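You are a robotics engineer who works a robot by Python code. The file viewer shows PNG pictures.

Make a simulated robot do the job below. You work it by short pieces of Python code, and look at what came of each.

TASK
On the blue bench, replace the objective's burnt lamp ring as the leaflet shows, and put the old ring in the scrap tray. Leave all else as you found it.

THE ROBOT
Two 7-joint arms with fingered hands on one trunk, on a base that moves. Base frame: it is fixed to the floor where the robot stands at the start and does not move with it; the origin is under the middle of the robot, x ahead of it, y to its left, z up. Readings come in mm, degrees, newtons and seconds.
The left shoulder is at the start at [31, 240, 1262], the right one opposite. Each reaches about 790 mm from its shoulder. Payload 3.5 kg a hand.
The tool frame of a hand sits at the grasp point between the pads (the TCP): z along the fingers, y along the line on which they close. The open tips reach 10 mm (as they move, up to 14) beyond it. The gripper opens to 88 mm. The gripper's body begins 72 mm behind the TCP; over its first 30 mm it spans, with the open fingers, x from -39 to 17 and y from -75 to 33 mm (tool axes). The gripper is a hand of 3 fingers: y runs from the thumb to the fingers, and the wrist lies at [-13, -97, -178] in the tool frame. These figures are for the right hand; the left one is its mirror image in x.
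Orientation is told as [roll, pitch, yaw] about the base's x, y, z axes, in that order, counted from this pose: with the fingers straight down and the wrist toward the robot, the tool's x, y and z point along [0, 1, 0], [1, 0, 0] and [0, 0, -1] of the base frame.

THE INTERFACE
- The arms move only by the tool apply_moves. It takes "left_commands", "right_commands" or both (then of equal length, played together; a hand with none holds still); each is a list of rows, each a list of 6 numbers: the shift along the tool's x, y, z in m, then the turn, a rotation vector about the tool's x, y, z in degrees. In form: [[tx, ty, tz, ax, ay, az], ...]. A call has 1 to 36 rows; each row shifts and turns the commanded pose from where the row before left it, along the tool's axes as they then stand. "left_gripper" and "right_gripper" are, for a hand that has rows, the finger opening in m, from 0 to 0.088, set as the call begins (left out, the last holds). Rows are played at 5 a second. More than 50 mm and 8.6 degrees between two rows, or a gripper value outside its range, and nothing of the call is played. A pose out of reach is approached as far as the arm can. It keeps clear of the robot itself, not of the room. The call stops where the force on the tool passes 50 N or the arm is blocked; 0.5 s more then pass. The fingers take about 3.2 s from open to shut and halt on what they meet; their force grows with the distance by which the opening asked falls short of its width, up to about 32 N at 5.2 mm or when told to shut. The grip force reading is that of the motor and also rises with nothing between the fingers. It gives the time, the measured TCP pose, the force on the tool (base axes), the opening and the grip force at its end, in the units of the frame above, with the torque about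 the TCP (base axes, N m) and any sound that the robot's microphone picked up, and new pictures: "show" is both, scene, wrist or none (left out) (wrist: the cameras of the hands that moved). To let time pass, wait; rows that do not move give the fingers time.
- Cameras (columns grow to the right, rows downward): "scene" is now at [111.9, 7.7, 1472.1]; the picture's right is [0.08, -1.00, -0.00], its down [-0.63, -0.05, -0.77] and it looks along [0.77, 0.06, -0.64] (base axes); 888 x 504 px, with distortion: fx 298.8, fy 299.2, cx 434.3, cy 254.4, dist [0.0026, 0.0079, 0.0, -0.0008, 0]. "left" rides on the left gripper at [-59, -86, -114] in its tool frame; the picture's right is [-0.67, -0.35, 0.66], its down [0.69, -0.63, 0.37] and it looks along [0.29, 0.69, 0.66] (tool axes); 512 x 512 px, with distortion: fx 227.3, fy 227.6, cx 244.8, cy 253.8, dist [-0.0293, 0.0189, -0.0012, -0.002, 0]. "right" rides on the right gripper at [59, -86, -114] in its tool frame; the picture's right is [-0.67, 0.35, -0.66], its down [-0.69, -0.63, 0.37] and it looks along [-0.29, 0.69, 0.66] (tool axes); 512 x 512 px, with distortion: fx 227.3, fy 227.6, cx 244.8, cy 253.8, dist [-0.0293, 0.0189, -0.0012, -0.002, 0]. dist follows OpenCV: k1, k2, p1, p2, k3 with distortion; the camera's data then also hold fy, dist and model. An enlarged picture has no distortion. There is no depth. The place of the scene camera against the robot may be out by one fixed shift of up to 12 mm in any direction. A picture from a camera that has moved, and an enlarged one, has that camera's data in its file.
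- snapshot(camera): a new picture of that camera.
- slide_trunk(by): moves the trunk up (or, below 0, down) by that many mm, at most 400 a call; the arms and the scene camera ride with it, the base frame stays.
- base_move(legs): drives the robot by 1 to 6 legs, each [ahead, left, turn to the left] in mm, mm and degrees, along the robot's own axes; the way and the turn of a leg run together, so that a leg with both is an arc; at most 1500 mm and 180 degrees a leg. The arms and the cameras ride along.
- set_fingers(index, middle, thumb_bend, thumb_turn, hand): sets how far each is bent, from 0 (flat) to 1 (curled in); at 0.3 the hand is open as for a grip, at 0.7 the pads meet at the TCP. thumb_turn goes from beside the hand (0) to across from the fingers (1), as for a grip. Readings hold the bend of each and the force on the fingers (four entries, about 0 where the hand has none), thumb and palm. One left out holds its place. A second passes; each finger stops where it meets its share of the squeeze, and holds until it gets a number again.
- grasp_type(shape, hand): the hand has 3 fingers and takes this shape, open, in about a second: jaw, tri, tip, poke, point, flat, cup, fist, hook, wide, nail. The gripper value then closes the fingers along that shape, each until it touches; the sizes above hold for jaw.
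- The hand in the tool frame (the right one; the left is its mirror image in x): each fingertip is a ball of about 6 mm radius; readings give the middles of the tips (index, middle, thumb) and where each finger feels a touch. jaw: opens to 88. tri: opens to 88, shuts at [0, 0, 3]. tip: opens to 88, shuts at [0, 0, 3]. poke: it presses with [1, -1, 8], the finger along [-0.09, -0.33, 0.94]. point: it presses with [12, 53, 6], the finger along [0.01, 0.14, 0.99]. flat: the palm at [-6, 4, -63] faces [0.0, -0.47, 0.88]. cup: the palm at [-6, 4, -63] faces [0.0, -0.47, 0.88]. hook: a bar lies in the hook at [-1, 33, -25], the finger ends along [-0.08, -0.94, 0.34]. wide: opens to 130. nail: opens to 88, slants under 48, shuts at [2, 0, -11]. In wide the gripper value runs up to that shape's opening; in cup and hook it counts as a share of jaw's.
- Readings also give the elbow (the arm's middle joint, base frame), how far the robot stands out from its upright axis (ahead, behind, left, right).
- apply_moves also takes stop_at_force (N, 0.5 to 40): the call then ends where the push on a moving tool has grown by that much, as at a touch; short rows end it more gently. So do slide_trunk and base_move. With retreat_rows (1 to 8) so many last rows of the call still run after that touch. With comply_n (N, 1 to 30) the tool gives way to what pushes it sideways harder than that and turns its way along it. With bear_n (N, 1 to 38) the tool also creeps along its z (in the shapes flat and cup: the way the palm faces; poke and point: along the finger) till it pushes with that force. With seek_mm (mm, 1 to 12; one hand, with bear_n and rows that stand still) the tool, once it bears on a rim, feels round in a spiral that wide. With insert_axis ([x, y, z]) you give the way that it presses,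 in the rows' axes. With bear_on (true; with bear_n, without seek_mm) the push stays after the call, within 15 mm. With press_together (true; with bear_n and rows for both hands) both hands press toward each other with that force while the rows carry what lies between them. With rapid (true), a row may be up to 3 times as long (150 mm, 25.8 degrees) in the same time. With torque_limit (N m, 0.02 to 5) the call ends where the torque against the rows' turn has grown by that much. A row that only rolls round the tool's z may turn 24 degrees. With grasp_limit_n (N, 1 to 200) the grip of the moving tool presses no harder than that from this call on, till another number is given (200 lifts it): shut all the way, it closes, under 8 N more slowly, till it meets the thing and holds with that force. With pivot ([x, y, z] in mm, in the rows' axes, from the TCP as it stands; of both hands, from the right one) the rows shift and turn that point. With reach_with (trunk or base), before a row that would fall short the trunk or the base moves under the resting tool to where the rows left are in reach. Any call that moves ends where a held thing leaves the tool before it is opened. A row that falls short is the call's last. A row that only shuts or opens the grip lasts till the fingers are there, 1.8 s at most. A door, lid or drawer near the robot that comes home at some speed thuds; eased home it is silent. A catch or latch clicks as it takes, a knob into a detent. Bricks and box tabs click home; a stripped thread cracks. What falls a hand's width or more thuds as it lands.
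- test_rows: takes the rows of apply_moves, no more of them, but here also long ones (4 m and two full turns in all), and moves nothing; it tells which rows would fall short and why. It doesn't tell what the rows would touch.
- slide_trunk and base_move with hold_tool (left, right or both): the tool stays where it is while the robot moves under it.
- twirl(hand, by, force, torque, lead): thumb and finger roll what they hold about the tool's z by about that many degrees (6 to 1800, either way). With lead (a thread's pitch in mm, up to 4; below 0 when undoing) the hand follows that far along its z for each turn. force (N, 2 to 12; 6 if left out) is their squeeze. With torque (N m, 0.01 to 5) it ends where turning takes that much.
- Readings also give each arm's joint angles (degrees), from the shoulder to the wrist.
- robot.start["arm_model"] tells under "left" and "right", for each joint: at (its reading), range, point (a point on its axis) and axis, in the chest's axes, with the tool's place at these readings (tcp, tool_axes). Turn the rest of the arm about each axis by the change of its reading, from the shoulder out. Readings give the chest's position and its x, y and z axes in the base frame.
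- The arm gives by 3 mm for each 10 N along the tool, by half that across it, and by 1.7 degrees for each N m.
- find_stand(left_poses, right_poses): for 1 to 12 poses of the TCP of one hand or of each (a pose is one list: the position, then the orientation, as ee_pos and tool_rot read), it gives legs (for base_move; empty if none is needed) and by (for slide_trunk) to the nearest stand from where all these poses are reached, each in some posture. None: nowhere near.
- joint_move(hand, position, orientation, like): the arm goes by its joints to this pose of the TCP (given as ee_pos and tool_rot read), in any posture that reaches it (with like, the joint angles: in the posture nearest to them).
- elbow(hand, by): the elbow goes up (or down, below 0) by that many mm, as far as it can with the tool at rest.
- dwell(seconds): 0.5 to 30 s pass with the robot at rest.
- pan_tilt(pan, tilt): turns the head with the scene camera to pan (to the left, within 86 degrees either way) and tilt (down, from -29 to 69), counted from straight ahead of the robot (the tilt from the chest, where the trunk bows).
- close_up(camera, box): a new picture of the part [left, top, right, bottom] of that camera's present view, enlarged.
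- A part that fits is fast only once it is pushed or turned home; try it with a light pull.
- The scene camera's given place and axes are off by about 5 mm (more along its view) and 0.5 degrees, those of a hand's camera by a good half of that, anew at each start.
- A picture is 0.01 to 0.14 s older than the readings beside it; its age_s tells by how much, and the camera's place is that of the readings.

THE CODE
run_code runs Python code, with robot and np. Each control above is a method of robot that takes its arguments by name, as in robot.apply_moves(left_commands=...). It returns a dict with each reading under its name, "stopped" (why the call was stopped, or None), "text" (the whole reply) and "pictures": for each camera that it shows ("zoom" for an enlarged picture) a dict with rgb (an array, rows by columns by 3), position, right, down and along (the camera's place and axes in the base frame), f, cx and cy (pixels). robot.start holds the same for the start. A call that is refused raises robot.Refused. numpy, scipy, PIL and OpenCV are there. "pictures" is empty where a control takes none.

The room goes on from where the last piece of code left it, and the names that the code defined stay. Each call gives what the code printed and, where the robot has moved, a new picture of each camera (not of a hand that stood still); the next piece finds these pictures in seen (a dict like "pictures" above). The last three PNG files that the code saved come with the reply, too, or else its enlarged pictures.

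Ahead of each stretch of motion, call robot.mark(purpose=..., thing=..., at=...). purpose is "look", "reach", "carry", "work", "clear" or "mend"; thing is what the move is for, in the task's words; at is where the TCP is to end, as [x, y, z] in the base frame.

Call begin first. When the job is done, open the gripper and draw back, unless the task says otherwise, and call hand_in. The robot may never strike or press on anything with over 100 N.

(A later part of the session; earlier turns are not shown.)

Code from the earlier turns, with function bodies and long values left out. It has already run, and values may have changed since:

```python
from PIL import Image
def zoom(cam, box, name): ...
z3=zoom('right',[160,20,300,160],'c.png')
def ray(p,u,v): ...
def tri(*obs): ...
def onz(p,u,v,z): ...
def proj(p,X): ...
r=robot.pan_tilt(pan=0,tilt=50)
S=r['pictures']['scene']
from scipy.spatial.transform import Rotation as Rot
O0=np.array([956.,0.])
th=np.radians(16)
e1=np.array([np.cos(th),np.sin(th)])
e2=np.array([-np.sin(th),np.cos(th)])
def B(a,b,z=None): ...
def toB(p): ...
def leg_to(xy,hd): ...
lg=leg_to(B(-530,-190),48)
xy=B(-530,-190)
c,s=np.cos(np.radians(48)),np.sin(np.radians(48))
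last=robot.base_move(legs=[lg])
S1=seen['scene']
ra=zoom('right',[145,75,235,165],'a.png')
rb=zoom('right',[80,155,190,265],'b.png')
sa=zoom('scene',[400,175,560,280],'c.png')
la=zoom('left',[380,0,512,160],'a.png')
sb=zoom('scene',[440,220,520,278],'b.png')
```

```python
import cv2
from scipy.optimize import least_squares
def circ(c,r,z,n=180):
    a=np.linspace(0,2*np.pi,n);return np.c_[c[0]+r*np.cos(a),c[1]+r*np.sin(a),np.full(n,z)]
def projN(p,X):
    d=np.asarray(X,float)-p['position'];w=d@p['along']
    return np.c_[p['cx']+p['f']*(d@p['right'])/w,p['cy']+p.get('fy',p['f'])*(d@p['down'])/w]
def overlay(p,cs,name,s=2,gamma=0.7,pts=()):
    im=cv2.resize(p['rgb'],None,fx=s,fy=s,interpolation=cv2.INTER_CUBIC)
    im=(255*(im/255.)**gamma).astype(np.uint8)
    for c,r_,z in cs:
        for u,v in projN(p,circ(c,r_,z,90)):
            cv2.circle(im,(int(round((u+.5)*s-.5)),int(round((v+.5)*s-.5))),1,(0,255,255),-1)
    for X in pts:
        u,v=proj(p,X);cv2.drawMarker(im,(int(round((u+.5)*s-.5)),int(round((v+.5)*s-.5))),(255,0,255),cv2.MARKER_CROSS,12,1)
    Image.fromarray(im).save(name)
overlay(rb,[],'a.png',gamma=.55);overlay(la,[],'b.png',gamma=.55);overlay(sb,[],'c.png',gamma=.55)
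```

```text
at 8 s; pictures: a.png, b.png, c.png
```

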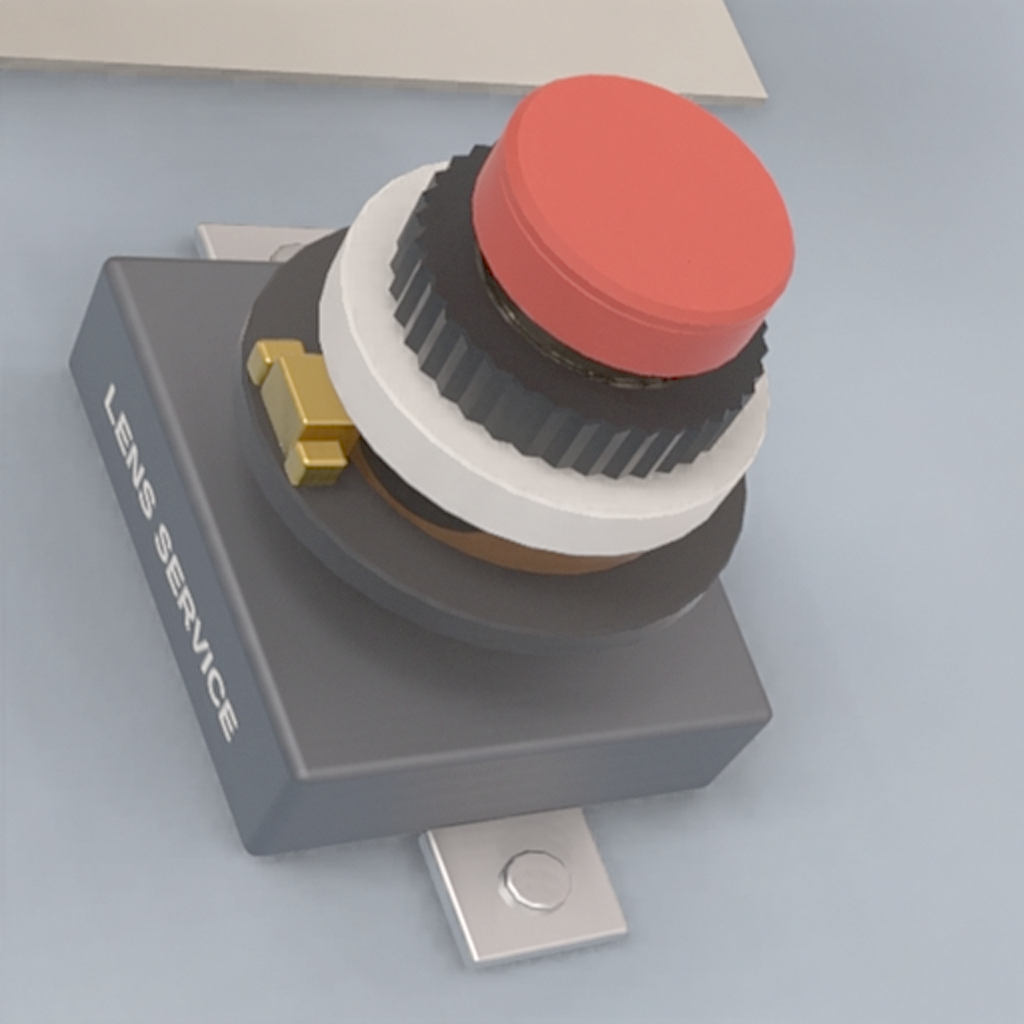

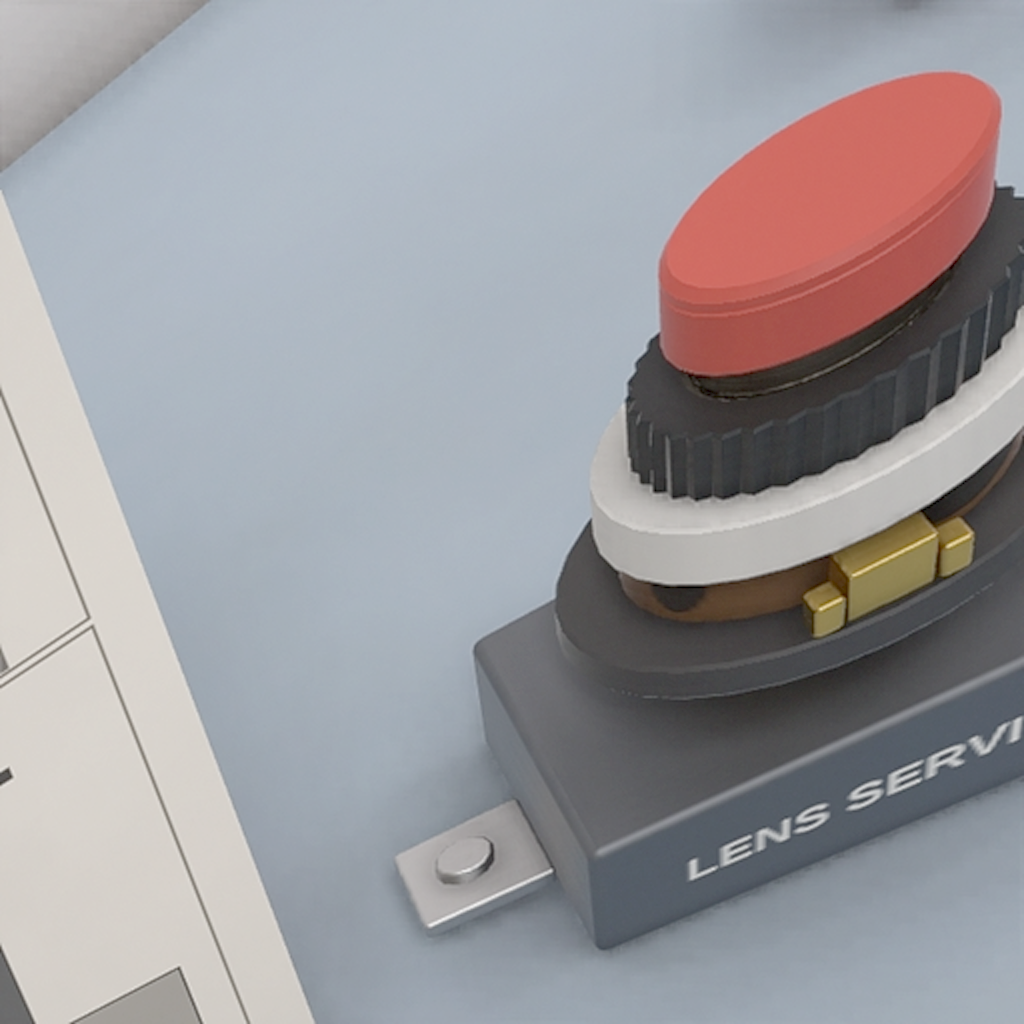

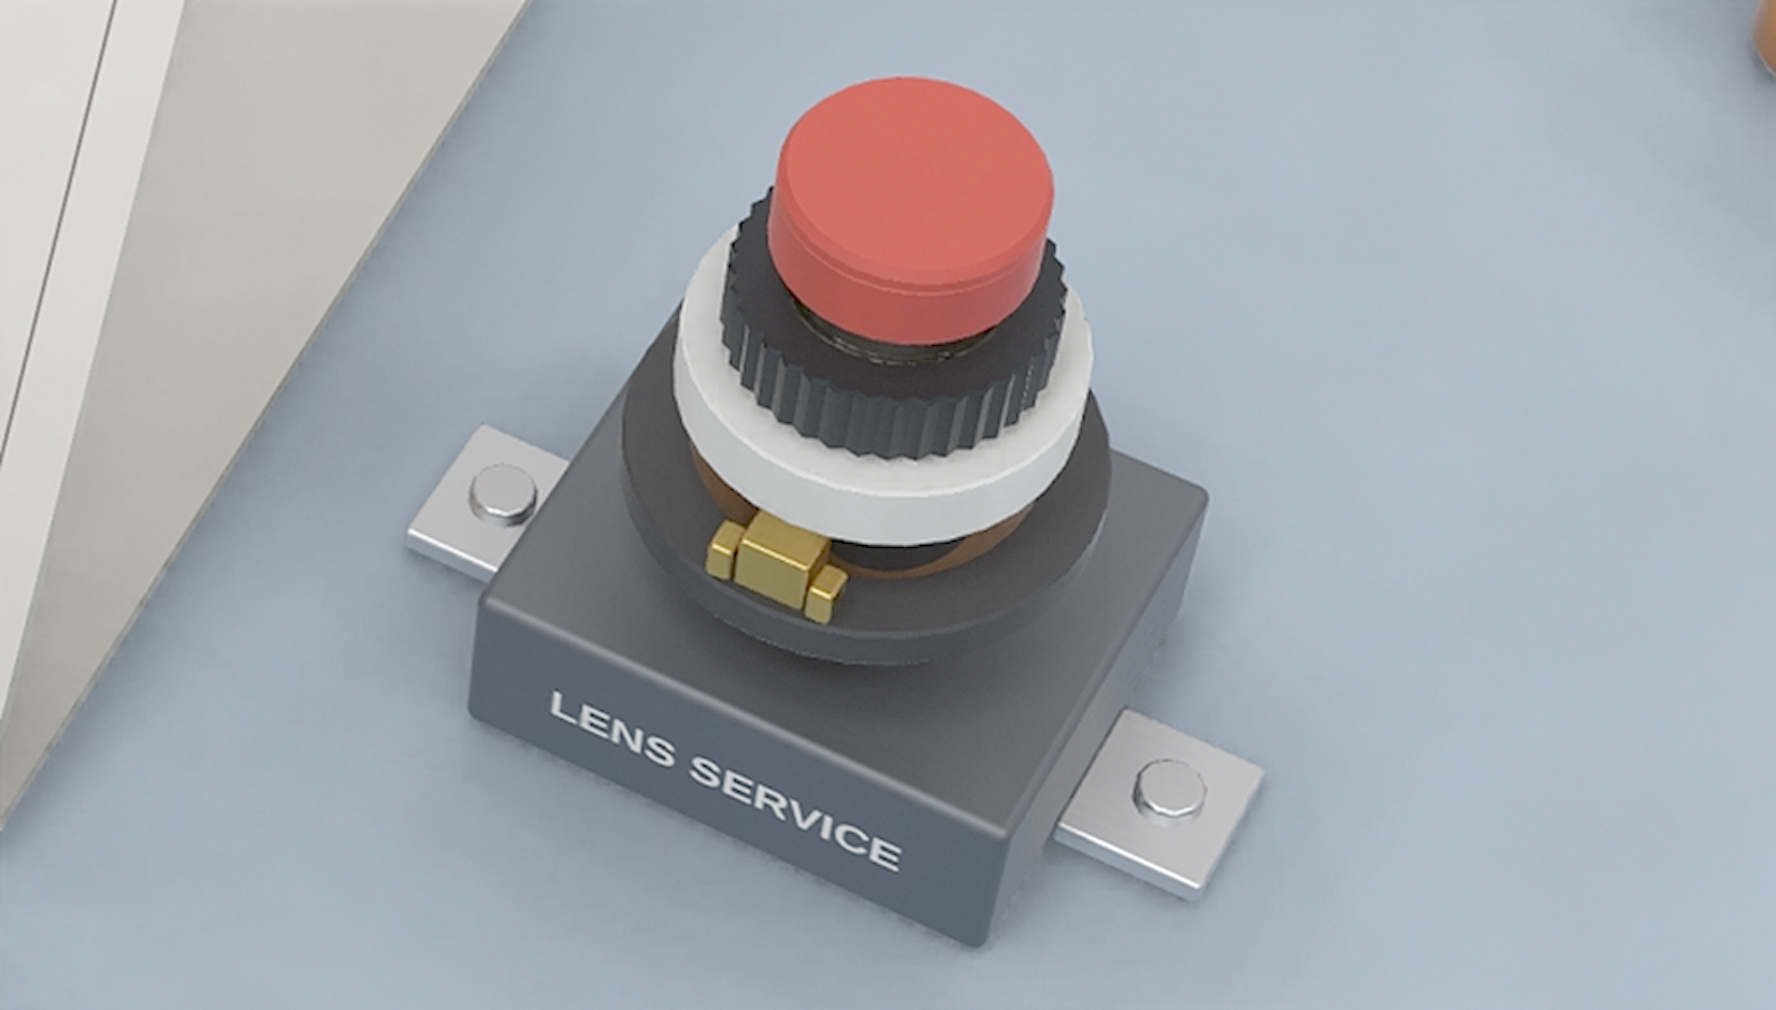

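```python
obs={
'r':(rb,dict(capb=[(474,215),(490,268),(530,318),(580,353),(640,374),(690,376),(730,360)],
capt=[(560,80),(610,75),(680,97),(740,140),(780,195),(794,250),(503,160),(530,230),(580,281),(650,317),(720,324)],
lockt=[(392,265),(449,353),(499,392),(562,420),(625,431),(452,157),(766,345)],
lockb=[(394,315),(421,368),(462,409),(514,445),(584,472),(640,477),(696,462)],
wt=[(340,290),(360,360),(420,440),(500,492),(600,516),(680,510),(740,475),(769,410),(380,190),(430,165)],
wb=[(320,330),(335,400),(390,468),(470,524),(580,554),(650,548)],
rb=[(380,497),(450,548),(550,574),(600,570)],
ft=[(242,350),(270,450),(350,545),(450,606),(560,634),(660,620),(730,560),(746,500),(300,250)])),
'l':(la,dict(capb=[(663,350),(700,373),(760,372),(850,338),(930,280),(985,215)],
capt=[(662,262),(700,195),(780,130),(870,85),(950,72),(1000,110),(700,303),(780,290),(880,240),(960,175)],
wt=[(591,490),(620,524),(700,534),(800,514),(900,468),(1000,395)],
wb=[(597,550),(640,579),(700,586),(800,563),(900,520),(1000,452)],
rb=[(640,606),(700,620),(780,610)],ft=[(556,600),(580,650),(660,672),(760,662),(860,630),(960,580)],
lockb=[(650,488),(697,499),(770,490),(853,459),(927,410),(988,355)],lockt=[(668,437),(722,434),(805,414),(895,370),(960,320)])),
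's':(sb,dict(capb=[(770,250),(800,303),(850,335),(910,344),(980,330),(1030,285)],
capt=[(780,165),(820,102),(900,77),(990,98),(1053,185),(1020,255),(920,285),(830,260)],
wt=[(680,320),(700,400),(780,468),(890,496),(1000,475),(1070,420),(1092,350)],
wb=[(676,400),(720,480),(800,528),(890,546),(1000,524),(1060,470)],
ft=[(623,420),(650,520),(760,612),(880,634),(1000,608),(1080,545),(1111,460)]))}
names=['capt','capb','lockt','lockb','wt','wb','rb','ft']
def h(u): return (np.array(u,float)+.5)/2-.5
def res(x):
    out=[]
    for i,(k,(p,d)) in enumerate(obs.items()):
        off=x[18+3*i:21+3*i];q=dict(p);q['position']=p['position']+off
        out+=list(off/(6 if k=='s' else 3)*.3)
        for n,pts in d.items():
            j=names.index(n)
            for u in pts:
                X=onz(q,*h(u),x[2+2*j]);out.append(np.hypot(*(X[:2]-x[:2]))-x[3+2*j])
    out+= [3*(x[2+12]-x[2+14]),3*(x[2+6]-x[2+8])]
    return out
x0=[951,-2,960,17,947,17,936,22,926,22,926,27,916,27,905,24,905,33]+[0]*9
f=least_squares(res,x0,loss='soft_l1',f_scale=.3);print(f.x[:2],f.x[18:],np.std(f.fun))
for j,n in enumerate(names):print(n,f.x[2+2*j].round(1),'dia',(2*f.x[3+2*j]).round(1))
print('base bot FL',tri((la,*h((600,949))),(rb,*h((68,362))),(sb,*h((469,712)))))
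print('base top FL',tri((la,*h((598,852))),(rb,*h((108,259))),(sb,*h((483,601)))))
rr=zoom('right',[170,117,204,151],'a.png');overlay(rr,[],'a.png')
ss=zoom('scene',[430,175,480,203],'b.png')
```

```text
[948.8  -1.7] [-2.5  1.2  2.1  1.1 -2.9 -1.1  4.4  4.9 -3.2] 0.5160945460096408
capt 963.7 dia 34.9
capb 951.5 dia 33.9
lockt 945.4 dia 43.2
lockb 933.2 dia 40.8
wt 933.2 dia 53.4
wb 923.1 dia 53.1
rb 911.7 dia 46.0
ft 911.7 dia 64.8
base bot FL (array([908.8,  27.6, 857. ]), [2.36, 0.16, 2.28])
base top FL (array([908.7,  26.9, 883.9]), [2.27, 0.2, 2.46])
at 8 s; pictures: a.png, b.png
```

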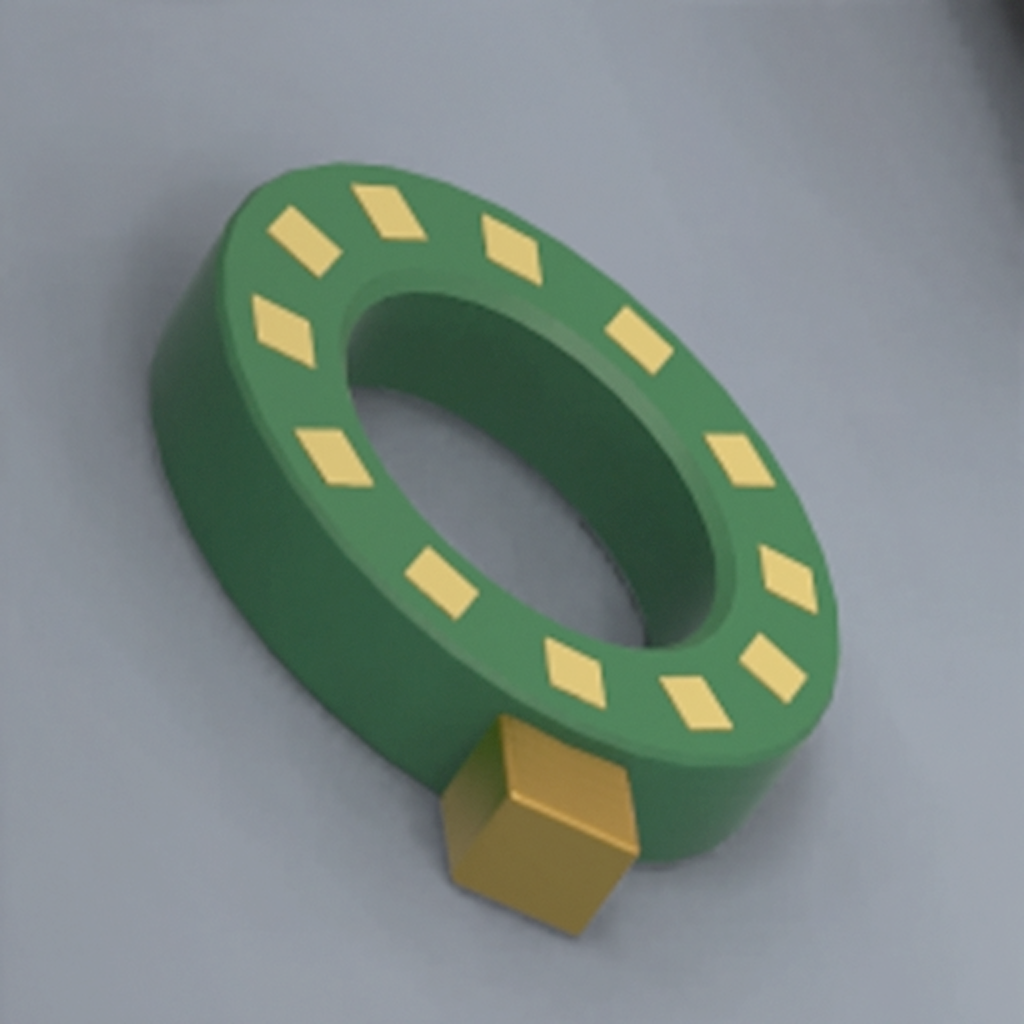

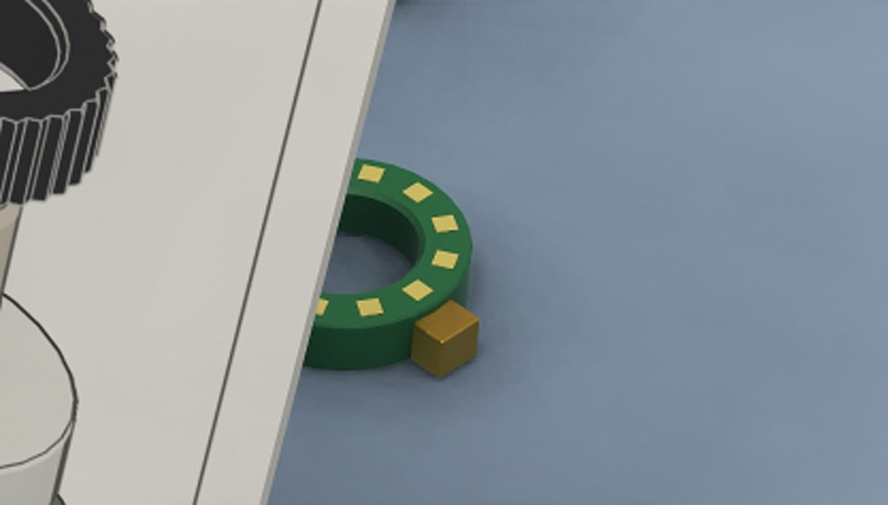

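```python
led=[(305,241),(390,211),(512,249),(639,341),(740,459),(788,578),(773,668),(697,703),(576,672),(442,583),(334,457),(283,331)]
P=np.array([onz(rr,*h(u),868) for u in led]);c=P.mean(0);print(c,np.hypot(*(P-c)[:,:2].T),np.degrees(np.arctan2((P-c)[:,1],(P-c)[:,0])))
for u in [(503,716),(626,768),(638,851),(514,796)]: print(onz(rr,*h(u),866)-c)
for u in [(452,880),(578,935)]: print(onz(rr,*h(u),856)-c)
for u in [(340,163),(838,640),(222,290),(600,258),(700,766)]: print('outer',np.linalg.norm(onz(rr,*h(u),867.5)-c))
for u in [(420,292),(715,580),(347,360),(600,375),(650,648)]: print('inner',np.linalg.norm(onz(rr,*h(u),867)-c))
for yaw in (120,130):
    print(robot.find_stand(right_poses=[[1078,226,861,0,0,yaw],[949,-2,917,0,0,yaw-69],[949,-2,990,0,0,yaw-69],[1190,-77,880,0,0,50]])['text'])
print(robot.find_stand(right_poses=[[1078,226,861,0,0,125]])['text'])
```

```text
[1079.6  225.1  868. ] [19.6 19.7 19.6 19.5 19.7 19.6 19.6 19.6 19.5 19.7 19.7 19.7] [ 149.9  119.4   89.6   59.5   29.9    0.1  -30.3  -60.1  -90.2 -120.4 -150.1 -179.8]
[ -5.2 -24.4  -2. ]
[  4.3 -24.   -2. ]
[  4.2 -31.4  -2. ]
[ -5.3 -31.5  -2. ]
[ -4.4 -29.8 -12. ]
[  5.3 -29.7 -12. ]
outer 23.855790308380342
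outer 23.78803414629942
outer 23.801102515831204
outer 25.38787165913822
outer 24.31482261631275
inner 14.08363616731853
inner 14.120545485135624
inner 14.388770432775862
inner 14.374723923980552
inner 14.408952305469896
legs: [[150.0, 75.0, 0.0]]
by: -300.0
legs: [[225.0, 225.0, 0.0]]
by: -300.0
legs: [[225.0, 75.0, 0.0]]
by: -200.0
at 8 s; pictures: scene
```

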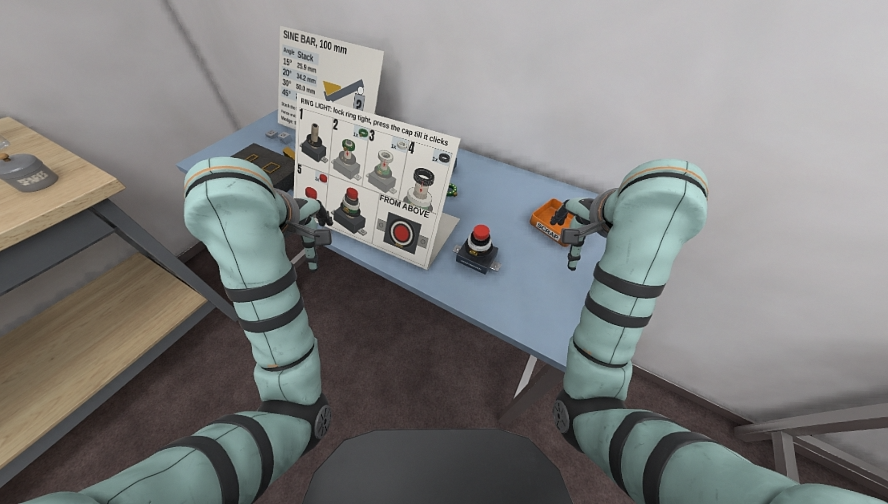

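```python
AM=robot.start['arm_model']
R0=np.array([[0,1,0],[1,0,0],[0,0,-1.]]).T
def Rtool(rpy): return Rot.from_euler('xyz',rpy,degrees=True).as_matrix()@R0
def fk(side,q,cp,cR):
    m=AM[side];R=np.eye(3);t=np.zeros(3);pts=[]
    for i in range(7):
        p=np.array(m['point'][i]);a=np.array(m['axis'][i]);a=a/np.linalg.norm(a)
        pts.append(R@p+t)
        Ri=Rot.from_rotvec(a*np.radians(q[i]-m['at'][i])).as_matrix()
        t=t+R@(p-Ri@p);R=R@Ri
    tcp=R@np.array(m['tcp'])+t;Rt=R@np.array(m['tool_axes']).T
    return cR@tcp+cp,cR@Rt,np.array(pts)@cR.T+cp
def chest(rd): return np.array(rd['chest position']),np.array(rd['chest axes']).T
cp,cR=chest(last)
print(fk('right',last['right_joint angles'],cp,cR),last['right_ee_pos'])
def ik(side,pos,rpy,cp,cR,q0,w=0.02):
    rg=np.array(AM[side]['range']);Rt=Rtool(rpy)
    def f(q):
        p,R,_=fk(side,q,cp,cR)
        return np.r_[p-pos,200*Rot.from_matrix(R@Rt.T).as_rotvec(),w*(q-q0)]
    s=least_squares(f,np.clip(q0,rg[:,0]+1,rg[:,1]-1),bounds=(rg[:,0],rg[:,1]))
    return s.x,np.linalg.norm(s.fun[:6])
def chest_at(a,b,hb,dz=0):
    Rz=Rot.from_euler('z',hb+16,degrees=True).as_matrix();c0,r0=chest(robot.start)
    return B(a,b,dz)+Rz@(c0-[-2.1,0,0]),Rz@r0
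# leaflet as points
lb=np.array([837.4,55.1,856]);lt=np.array([980.2,105.7,1123.1]);print(toB(lb),toB(lt))
LP=np.array([lb+(lt-lb)*s+np.r_[e2,0]*t for s in np.linspace(0,1,32) for t in np.linspace(0,440,45)])
def segd(a,b):
    d=b-a;t=np.clip((LP-a)@d/(d@d),0,1);return np.linalg.norm(LP-a-t[:,None]*d,axis=1).min()
q0=np.array(last['right_joint angles'])
for st in [(-530,-190,31),(-420,-100,35),(-400,-100,45),(-400,-50,45),(-420,-50,45),(-420,0,35),(-420,-100,60),(-400,-150,60)]:
  for dz in (0,-80):
    cp,cR=chest_at(*st,dz)
    q1,er1=ik('right',np.array([949,-2,990]),[0,0,55],cp,cR,q0)
    q,er=ik('right',np.array([1079,225,861]),[0,0,128],cp,cR,q1)
    pts=fk('right',q,cp,cR)[2]
    print(st,dz,'obj',q1.round(),round(er1),'ring',q.round(),round(er),'clear',round(segd(pts[3],pts[5])))
```

```text
(array([ 962.1, -163. , 1055.6]), array([[-0.7,  0.7,  0. ],
       [ 0.7,  0.7,  0. ],
       [ 0. ,  0. , -1. ]]), array([[ 642.4, -432.4, 1260.5],
       [ 697.6, -471. , 1262.3],
       [ 714.8, -438.4, 1179.8],
       [ 773.8, -343.8,  998.6],
       [ 826.9, -298.1, 1064.3],
       [ 905.4, -242.9, 1233.3],
       [ 927.9, -218.6, 1189.5]])) [963.5, -162.7, 1054.2]
[-98.8  85.7 856. ] [  52.4   94.9 1123.1]
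(-530, -190, 31) 0 obj [  36.    2.   -8.   95.   37. -109.   47.] 0 ring [ 73.   9. -74.  11. 136. -40. -77.] 159 clear 112
(-530, -190, 31) -80 obj [  45.   -1.   -2.   98.   45. -127.   53.] 0 ring [ 79.  11. -66.  11. 128. -48. -70.] 140 clear 112
(-420, -100, 35) 0 obj [  12.    1.  -11.  131.   43. -130.   56.] 0 ring [ 68.  12. -42.  11. 112. -64. -68.] 42 clear 106
(-420, -100, 35) -80 obj [  25.  -18.    1.  135.   51. -161.   59.] 0 ring [ 75.   7.  41.  11.  37. -83. -62.] 23 clear 113
(-400, -100, 45) 0 obj [   3.    1.   -7.  142.   42. -135.   60.] 0 ring [ 63.  16.  16.  12.  64. -78. -65.] 3 clear 109
(-400, -100, 45) -80 obj [  22.  -23.    7.  144.   43. -164.   54.] 12 ring [  57.   11.   25.   43.   62. -106.  -42.] 0 clear 122
(-400, -50, 45) 0 obj [  -0.    4.    0.  144.   52. -138.   59.] 20 ring [ 46.  16.  15.  43.  71. -96. -51.] 0 clear 114
(-400, -50, 45) -80 obj [  23.  -23.   14.  144.   42. -164.   47.] 45 ring [  50.    8.   32.   58.   66. -121.  -36.] 0 clear 105
(-420, -50, 45) 0 obj [  -0.   13.    0.  144.   57. -134.   64.] 8 ring [ 53.  19.  13.  29.  72. -90. -58.] 0 clear 105
(-420, -50, 45) -80 obj [  27.  -23.   22.  144.   46. -164.   43.] 34 ring [  53.   11.   34.   50.   63. -117.  -42.] 0 clear 100
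(-420, 0, 35) 0 obj [   1.   -0.    5.  144.   55. -134.   45.] 0 ring [ 63.  15.  17.  12.  64. -85. -70.] 4 clear 86
(-420, 0, 35) -80 obj [  24.  -23.   20.  144.   54. -164.   41.] 28 ring [  58.    9.   28.   42.   63. -113.  -47.] 0 clear 92
(-420, -100, 60) 0 obj [  -5.   35.    0.  144.   65. -131.   90.] 28 ring [ 37.  29.  13.  49.  81. -93. -46.] 0 clear 129
(-420, -100, 60) -80 obj [  37.  -23.   38.  144.   33. -164.   38.] 52 ring [  48.   13.   51.   63.   61. -127.  -37.] 0 clear 90
(-400, -150, 60) 0 obj [   1.    1.    0.  144.   41. -138.   67.] 8 ring [ 45.  22.  21.  41.  68. -91. -49.] 0 clear 129
(-400, -150, 60) -80 obj [  28.  -23.   18.  144.   33. -164.   53.] 28 ring [  48.   15.   39.   57.   61. -115.  -35.] 0 clear 123
at 8 s; pictures: none, as the robot has not moved
```

```python
from scipy.spatial.transform import Slerp
from scipy.interpolate import BSpline
def pose(rd=None):
    rd=rd or last;return np.array(rd['right_ee_pos'],float),Rtool(rd['right_tool_rot'])
def rows_from(poses,start=None):
    p,R=start or pose();rows=[]
    for q,Q in poses:
        rows.append([float(v) for v in np.r_[R.T@(q-p)/1000,Rot.from_matrix(R.T@Q).as_rotvec(degrees=True)]]);p,R=q,Q
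    return rows
def path(wps,yaw=None,step=30,astep=7,rpy=None,turn=(0,1),start=None,nmin=2):
    p0,Ra=start or pose();Rb=Rtool(rpy) if rpy is not None else (Ra if yaw is None else Rtool([0,0,yaw]))
    C=np.array([p0]+[np.array(w,float) for w in wps]);k=min(2,len(C)-1)
    kn=np.r_[[0]*k,np.linspace(0,1,len(C)-k+1),[1]*k];X=BSpline(kn,C,k)(np.linspace(0,1,600))
    s=np.r_[0,np.cumsum(np.linalg.norm(np.diff(X,axis=0),axis=1))]+np.arange(600)*1e-9
    sl=Slerp([0,1],Rot.from_matrix([Ra,Rb]))
    for n in range(nmin,37):
        w=np.minimum(1,np.minimum(np.arange(n)+.6,n-np.arange(n)-.4)/2.2);t=np.cumsum(w)/w.sum()
        ps=[(np.array([np.interp(a*s[-1],s,X[:,i]) for i in range(3)]),sl(np.clip((a-turn[0])/(turn[1]-turn[0]),0,1)).as_matrix()) for a in t]
        rows=np.array(rows_from(ps,(p0,Ra)))
        if np.linalg.norm(rows[:,:3],axis=1).max()*1000<=step and np.linalg.norm(rows[:,3:],axis=1).max()<=astep:break
    return rows.tolist()
def rep(rd=None):
    rd=rd or last
    keys=['clock','right_ee_pos','right_tool_rot','right_force','right_wrist_torque','right_gripper_width','right_grasp_force','right_finger forces','right_fingertips','right_joint angles']
    known=set(robot.start.keys())
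    print('stopped:',rd['stopped'],'|',' | '.join(f"{k.replace('right_','')} {rd[k]}" for k in keys))
    for l in rd['text'].split('\n'):
        if l.split(':')[0] not in known and not l.startswith('left'):print('   >>',l)
def mv(rows,g=None,quiet=False,**kw):
    global last
    if g is not None: kw['right_gripper']=g/1000
    last=robot.apply_moves(right_commands=rows,**kw)
    if not quiet:rep()
    return last
Z=[0,0,0,0,0,0]
def mark(p,t,at): robot.mark(purpose=p,thing=t,at=[round(float(v),1) for v in at])
def zoomat(X,half,name,cam='right',s=2,gamma=.6):
    p=robot.snapshot(camera=cam)['pictures'][cam];u,v=proj(p,X);H,W=p['rgb'].shape[:2]
    hw=half*W/H;u=np.clip(u,hw,W-hw);v=np.clip(v,half,H-half)
    z=robot.close_up(camera=cam,box=[int(u-hw),int(v-half),int(u+hw),int(v+half)])['pictures']['zoom']
    z['tool']=pose()
    if name:overlay(z,[],name,s=s,gamma=gamma)
    return z
rb['tool']=pose();rr['tool']=pose();ra['tool']=pose();z3['tool']=pose(robot.start)
AX=np.array([949.,-2])
mark('reach','red cap',[948,-1,966])
mv(path([[950,-10,1040],[948,-1,1002]],yaw=55),g=54)
v1=zoomat([949,-2,915],90,'a.png')
s1=zoomat([949,-2,950],42,'b.png',cam='scene',s=1)
```

```text
stopped: None | clock 10.4 | ee_pos [948.3, -2.8, 1002.8] | tool_rot [0.1, -0.1, 54.9] | force [0.7, 0.3, -0.5] | wrist_torque [-0.01, 0.03, 0.0] | gripper_width 56.6 | grasp_force 0.1 | finger forces [0.0, 0.0, 0.0, 0.0, 0.0, 0.0] | fingertips [[4.9, 32.3, 3.9], [-8.7, 33.4, 2.6], [0.5, -34.0, 2.3]] | joint angles [40.2, 13.5, -19.4, 96.3, 48.5, -110.0, 60.6]
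   >> right joints allow a turn about the tool's z of: [70.0, -120.0]
at 10 s; pictures: scene, right, a.png, b.png
```

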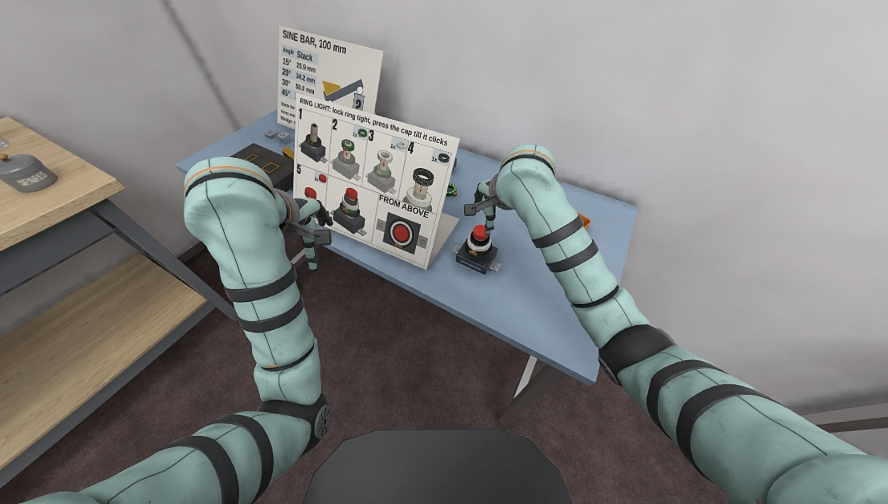

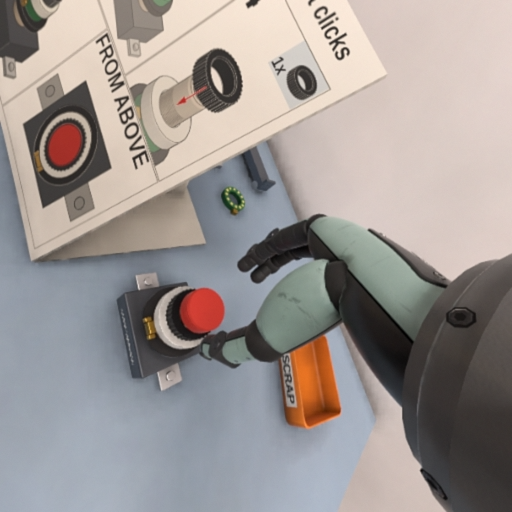

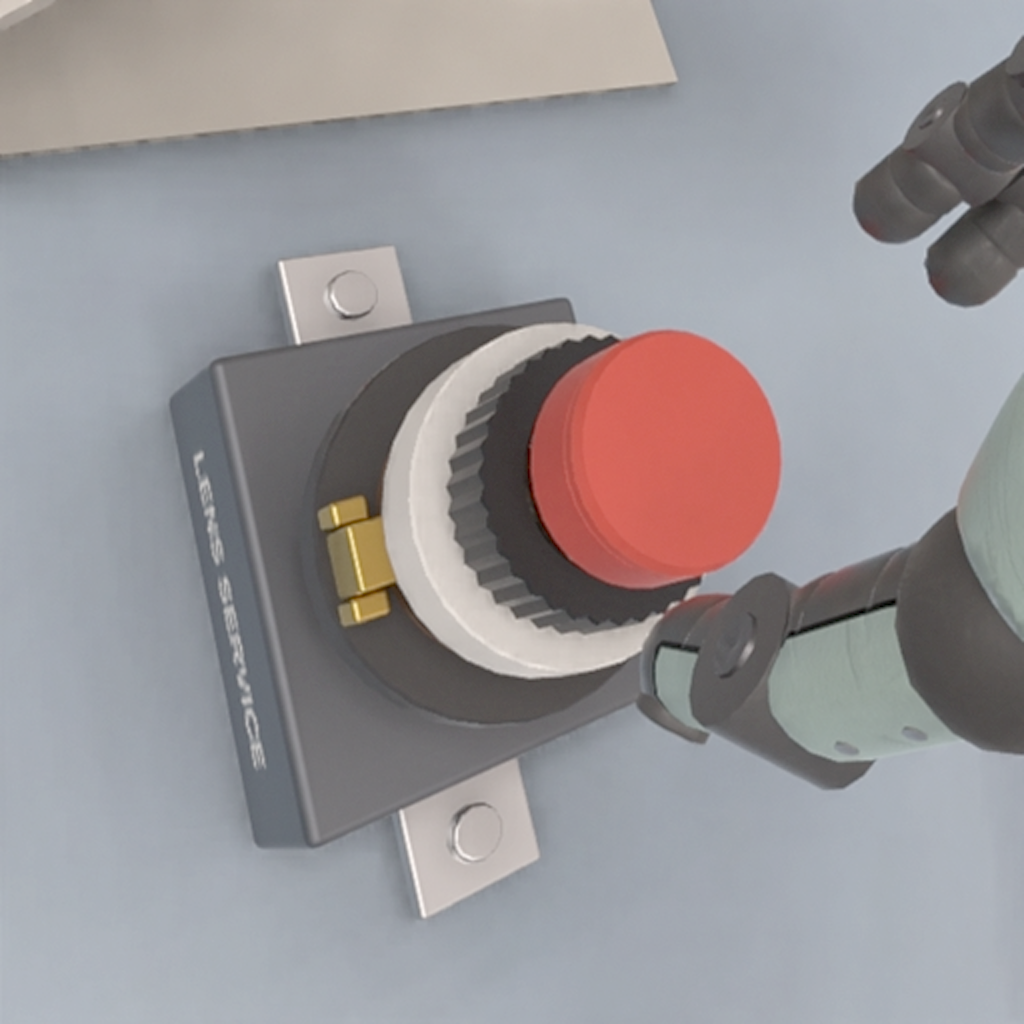

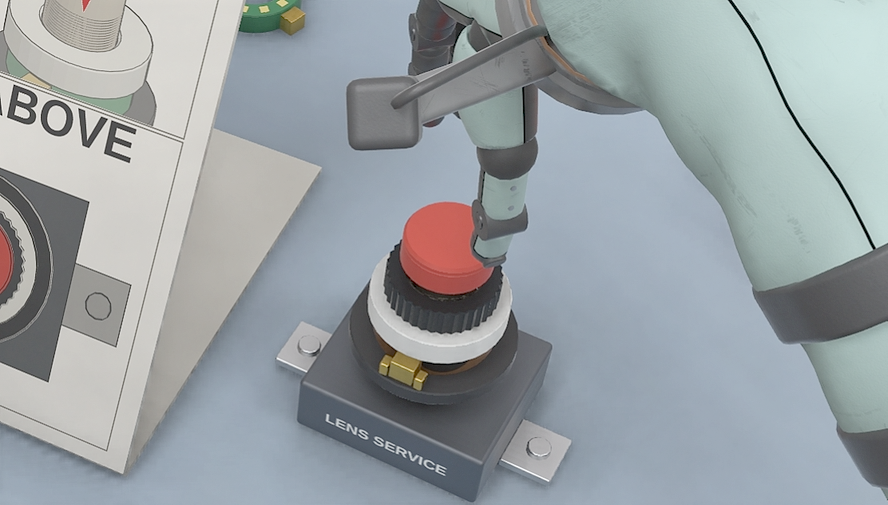

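```python
CAL=np.zeros(6)
def cal(p,c=None):
    c=CAL if c is None else c
    R=p['tool'][1];q=dict(p);q['position']=p['position']+R@c[:3];M=Rot.from_rotvec(R@c[3:],degrees=True).as_matrix()
    for k in('right','down','along'):q[k]=M@p[k]
    return q
FO=[(rb,dict(sR=(538,879),tRf=(476,961),tRb=(627,929),TFR=(298,778),TFL=(108,259),BFR=(251,854),BFL=(69,362),tLf=(199,225),foot=(766,97))),
(v1,dict(sR=(477,830),sL=(353,293),tRf=(424,917),tRb=(539,855),tLf=(279,262),tLb=(394,247),TFR=(313,845),TFL=(215,362),BFR=(256,846),BFL=(170,402),foot=(677,81))),
(z3,dict(sL=(198,477),sR=(450,717),BFR=(396,742),BFL=(194,564),foot=(167,283)))]
CO=[(rb,obs['r'][1]),(v1,dict(capb=[(531,470),(545,522),(580,569),(635,588),(541,410)],capt=[(670,331),(730,353),(768,402),(781,460),(765,520),(720,567),(572,440),(595,515),(600,363)],
 wt=[(409,495),(425,570),(470,633),(550,673),(432,405),(490,345),(560,322)],wb=[(383,505),(396,580),(440,643),(500,674),(400,430)],ft=[(315,510),(350,640),(420,705),(500,722),(570,706),(345,410),(420,344)]))]
TO=[(v1,[4.9,32.3,3.9],(893,203)),(v1,[-8.7,33.4,2.6],(966,264))]
FN=['sR','sL','tRf','tRb','tLf','tLb','TFR','TFL','BFR','BFL','foot']
F0=dict(sR=[966,-50,861],sL=[936,50,861],tRf=[960,-62,858],tRb=[981,-57,858],tLf=[922,57,858],tLb=[944,62,858],TFR=[931,-47,883],TFL=[908,28,883],BFR=[931,-47,856],BFL=[908,28,856],foot=[1018,120,858])
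def ba():
    def res(x):
        c=x[:6];F=dict(zip(FN,x[24:].reshape(-1,3)));y=x[6:24]
        out=list(c[:3]/2.5)+list(c[3:]/.3)
        for p,d in FO:
            q=cal(p,c)
            for n,u in d.items(): out+=list((proj(q,F[n])-h(u))/(1.5 if p is z3 else .7))
        for p,d in CO:
            q=cal(p,c)
            for n,pts in d.items():
                j=names.index(n)
                for u in pts:
                    X=onz(q,*h(u),y[2+2*j]);out.append((np.hypot(*(X[:2]-y[:2]))-y[3+2*j])/.3)
        out+=[(y[14]-y[16])*10,(y[8]-y[10])*10,(y[3]-y[5])*5,(y[7]-y[9])*5,(y[11]-y[13])*10]
        for p,t,u in TO: out+=list((proj(cal(p,c),p['tool'][0]+p['tool'][1]@t)-h(u))/2.5)
        out+=list(((F['sR']+F['sL'])[:2]/2-y[:2])/.2)+[(F['sR'][2]-F['sL'][2])/.1]+[(F[a][2]-F[b][2])/.15 for a,b in[('tRf','tRb'),('tRf','tLf'),('tLf','tLb'),('TFR','TFL'),('BFR','BFL')]]
        out+=list((F['TFR']-F['BFR'])[:2]/.5)+list((F['TFL']-F['BFL'])[:2]/.5)
        return out
    s=least_squares(res,np.r_[np.zeros(6),f.x[:18],np.ravel([F0[n] for n in FN])],loss='soft_l1')
    sd=np.sqrt(np.diag(np.linalg.inv(s.jac.T@s.jac)))
    print('cal',s.x[:6].round(2).tolist(),sd[:6].round(2).tolist(),'axis',s.x[6:8],sd[6:9],'rms',np.std(s.fun).round(2))
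    print({n:(float(s.x[8+2*j].round(1)),float((2*s.x[9+2*j]).round(1))) for j,n in enumerate(names)})
    F=dict(zip(FN,s.x[24:].reshape(-1,3)));print(F);d=F['sL']-F['sR'];print('dir',np.degrees(np.arctan2(d[1],d[0]))-90)
    return s.x
xb=ba()
```

```text
cal [2.09, 1.6, -2.47, 0.22, 0.14, 0.13] [0.73, 0.78, 1.1, 0.1, 0.12, 0.06] axis [950.8   0.2] [0.9 0.7 1.1] rms 1.22
{'capt': (962.5, 34.7), 'capb': (950.9, 34.8), 'lockt': (942.3, 44.1), 'lockb': (932.2, 42.1), 'wt': (932.2, 53.7), 'wb': (921.9, 53.7), 'rb': (910.9, 47.6), 'ft': (910.9, 65.2)}
{'sR': array([965.4, -49.2, 867. ]), 'sL': array([936.2,  50.1, 867. ]), 'tRf': array([957.3, -61.6, 863.8]), 'tRb': array([979.2, -55. , 863.8]), 'tLf': array([922.7,  55.9, 863.8]), 'tLb': array([945. ,  62.4, 863.8]), 'TFR': array([929. , -46.6, 887.8]), 'TFL': array([907.3,  28. , 887.8]), 'BFR': array([929. , -46.7, 862. ]), 'BFL': array([907. ,  27.7, 862. ]), 'foot': array([1016.8,  119.9,  863. ])}
dir 16.393406600747483
at 10 s; pictures: none, as the robot has not moved
```

```python
CAL=xb[:6].copy();AX=xb[6:8].copy()
def over(c,z,yaw,off=(-.8,.3)):
    return np.r_[c[:2],z]-Rtool([0,0,yaw])@np.r_[off,0]
t=over(AX,960,55);mark('reach','red cap',t)
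mv(path([t+[0,0,25],t],yaw=55,step=14))
v2=zoomat([950,0,925],100,'a.png')
mv([Z]*3,g=0,grasp_limit_n=25)
v3=zoomat([950,0,925],100,'b.png')
```

```text
stopped: None | clock 12.0 | ee_pos [950.0, 1.7, 960.0] | tool_rot [0.0, 0.1, 55.2] | force [1.0, -0.3, -0.7] | wrist_torque [0.01, 0.02, 0.01] | gripper_width 56.6 | grasp_force 0.0 | finger forces [0.1, 0.1, 0.0, 0.0, 0.0, 0.1] | fingertips [[4.9, 32.3, 3.9], [-8.7, 33.4, 2.6], [0.5, -34.0, 2.3]] | joint angles [37.8, 14.3, -22.6, 91.8, 43.5, -99.8, 56.8]
   >> right joints allow a turn about the tool's z of: [70.0, -110.0]
stopped: None | clock 14.1 | ee_pos [952.2, 1.2, 959.4] | tool_rot [0.0, 0.1, 55.2] | force [3.7, 1.2, 0.1] | wrist_torque [0.03, -0.03, -0.06] | gripper_width 22.1 | grasp_force 25.3 | finger forces [17.7, 8.3, 0.0, 0.0, 23.8, 0.0] | fingertips [[7.1, 18.5, 4.3], [-8.4, 17.6, 2.5], [0.4, -21.3, 3.1]] | joint angles [37.7, 14.3, -22.6, 91.9, 43.3, -99.8, 56.9]
   >> right_mean force: [0.65, 0.43, -0.11]
   >> right_touch: [[5.6, 16.4, 4.0], [-7.1, 14.3, 3.3], [-0.5, -18.0, 2.0]]
   >> right joints allow a turn about the tool's z of: [70.0, -110.0]
at 14 s; pictures: scene, right, a.png, b.png
```

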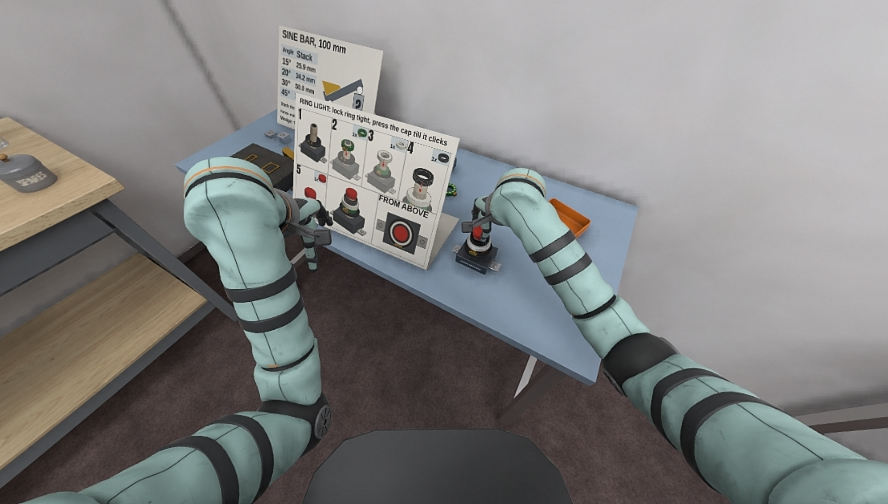

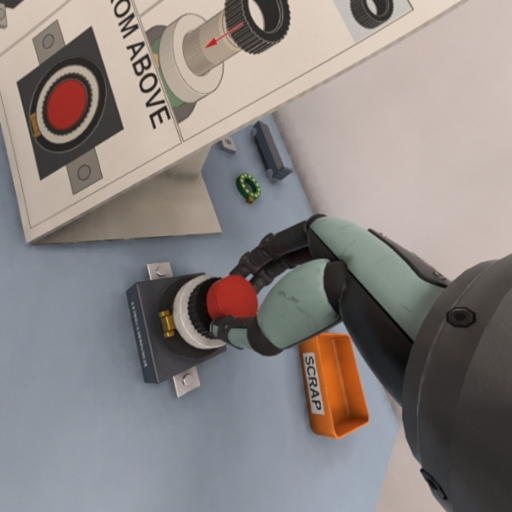

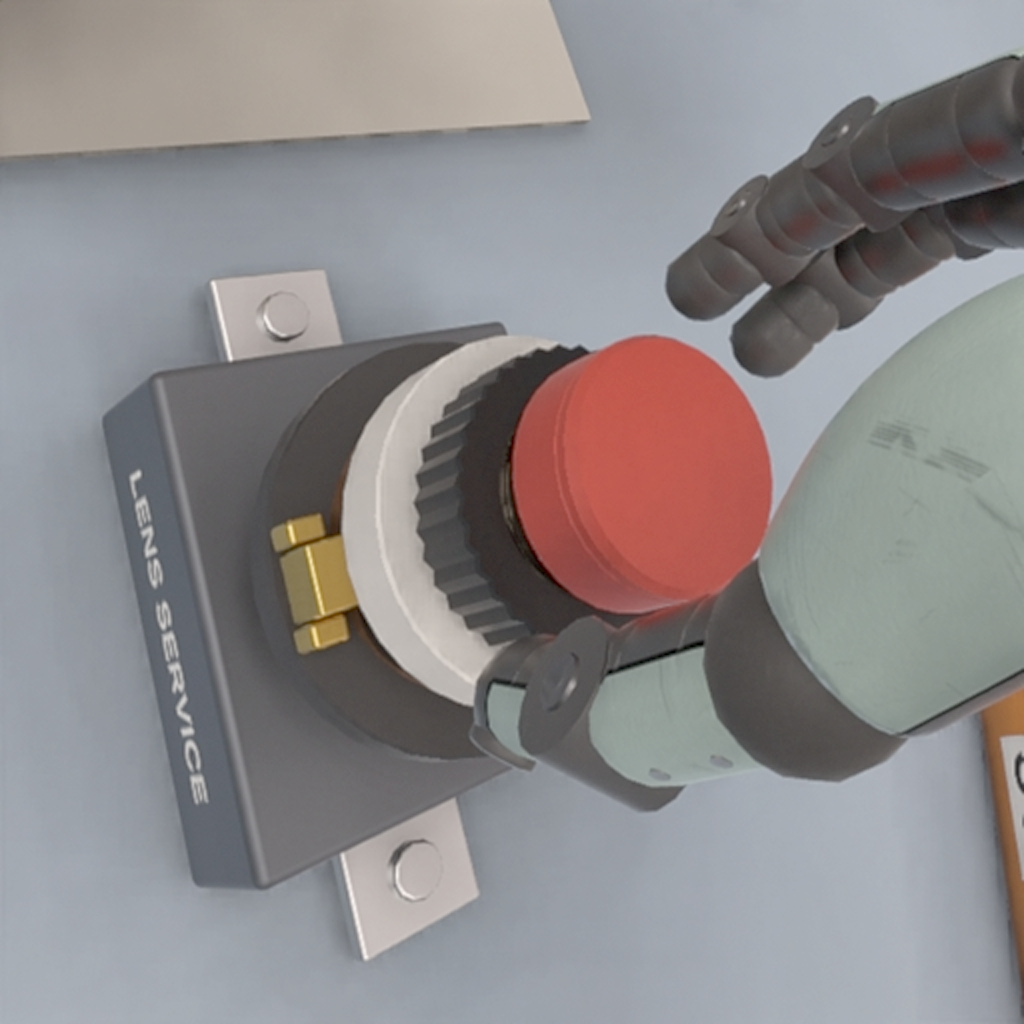

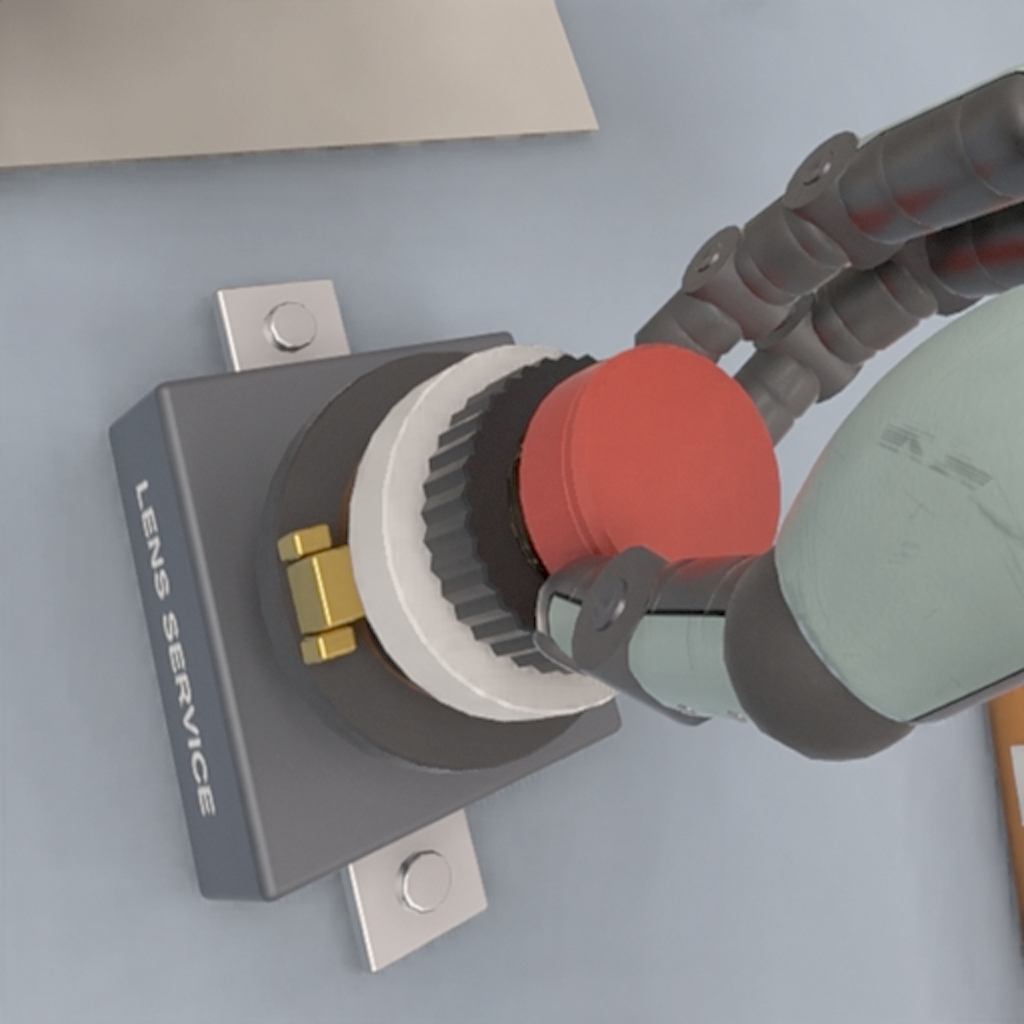

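```python
for v in (rb,v1,v2,v3):
    p,R=v['tool'];print(np.round(R.T@(v['position']-p),2).tolist(),np.round(R.T@v['along'],4).tolist())
mark('work','red cap',over(AX,988,55))
mv([[0,0,-d/1000,0,0,0] for d in (1.5,2.5,3,3,3,4,5,6)])
v4=zoomat([950,0,935],100,'a.png')
```

```text
[59.85, -84.7, -113.0] [-0.2855, 0.6936, 0.6613]
[58.83, -85.25, -114.15] [-0.2847, 0.6943, 0.661]
[58.05, -85.24, -113.85] [-0.2842, 0.6941, 0.6615]
[58.27, -86.49, -114.65] [-0.2853, 0.6939, 0.6612]
stopped: None | clock 16.2 | ee_pos [950.0, 2.3, 987.7] | tool_rot [0.0, 0.2, 55.2] | force [0.2, 0.1, 0.2] | wrist_torque [-0.01, -0.02, 0.0] | gripper_width 21.2 | grasp_force 24.9 | finger forces [17.9, 9.9, 0.1, 0.0, 24.3, 0.0] | fingertips [[7.1, 16.0, 3.0], [-9.5, 18.0, 2.6], [0.7, -20.7, 3.5]] | joint angles [39.7, 13.5, -20.4, 93.9, 46.5, -106.0, 58.7]
   >> right_touch: [[6.3, 13.6, 3.7], [-7.8, 15.7, 3.0], [1.2, -17.9, 3.7]]
   >> right joints allow a turn about the tool's z of: [70.0, -120.0]
   >> heard: pop
at 16 s; pictures: scene, right, a.png
```

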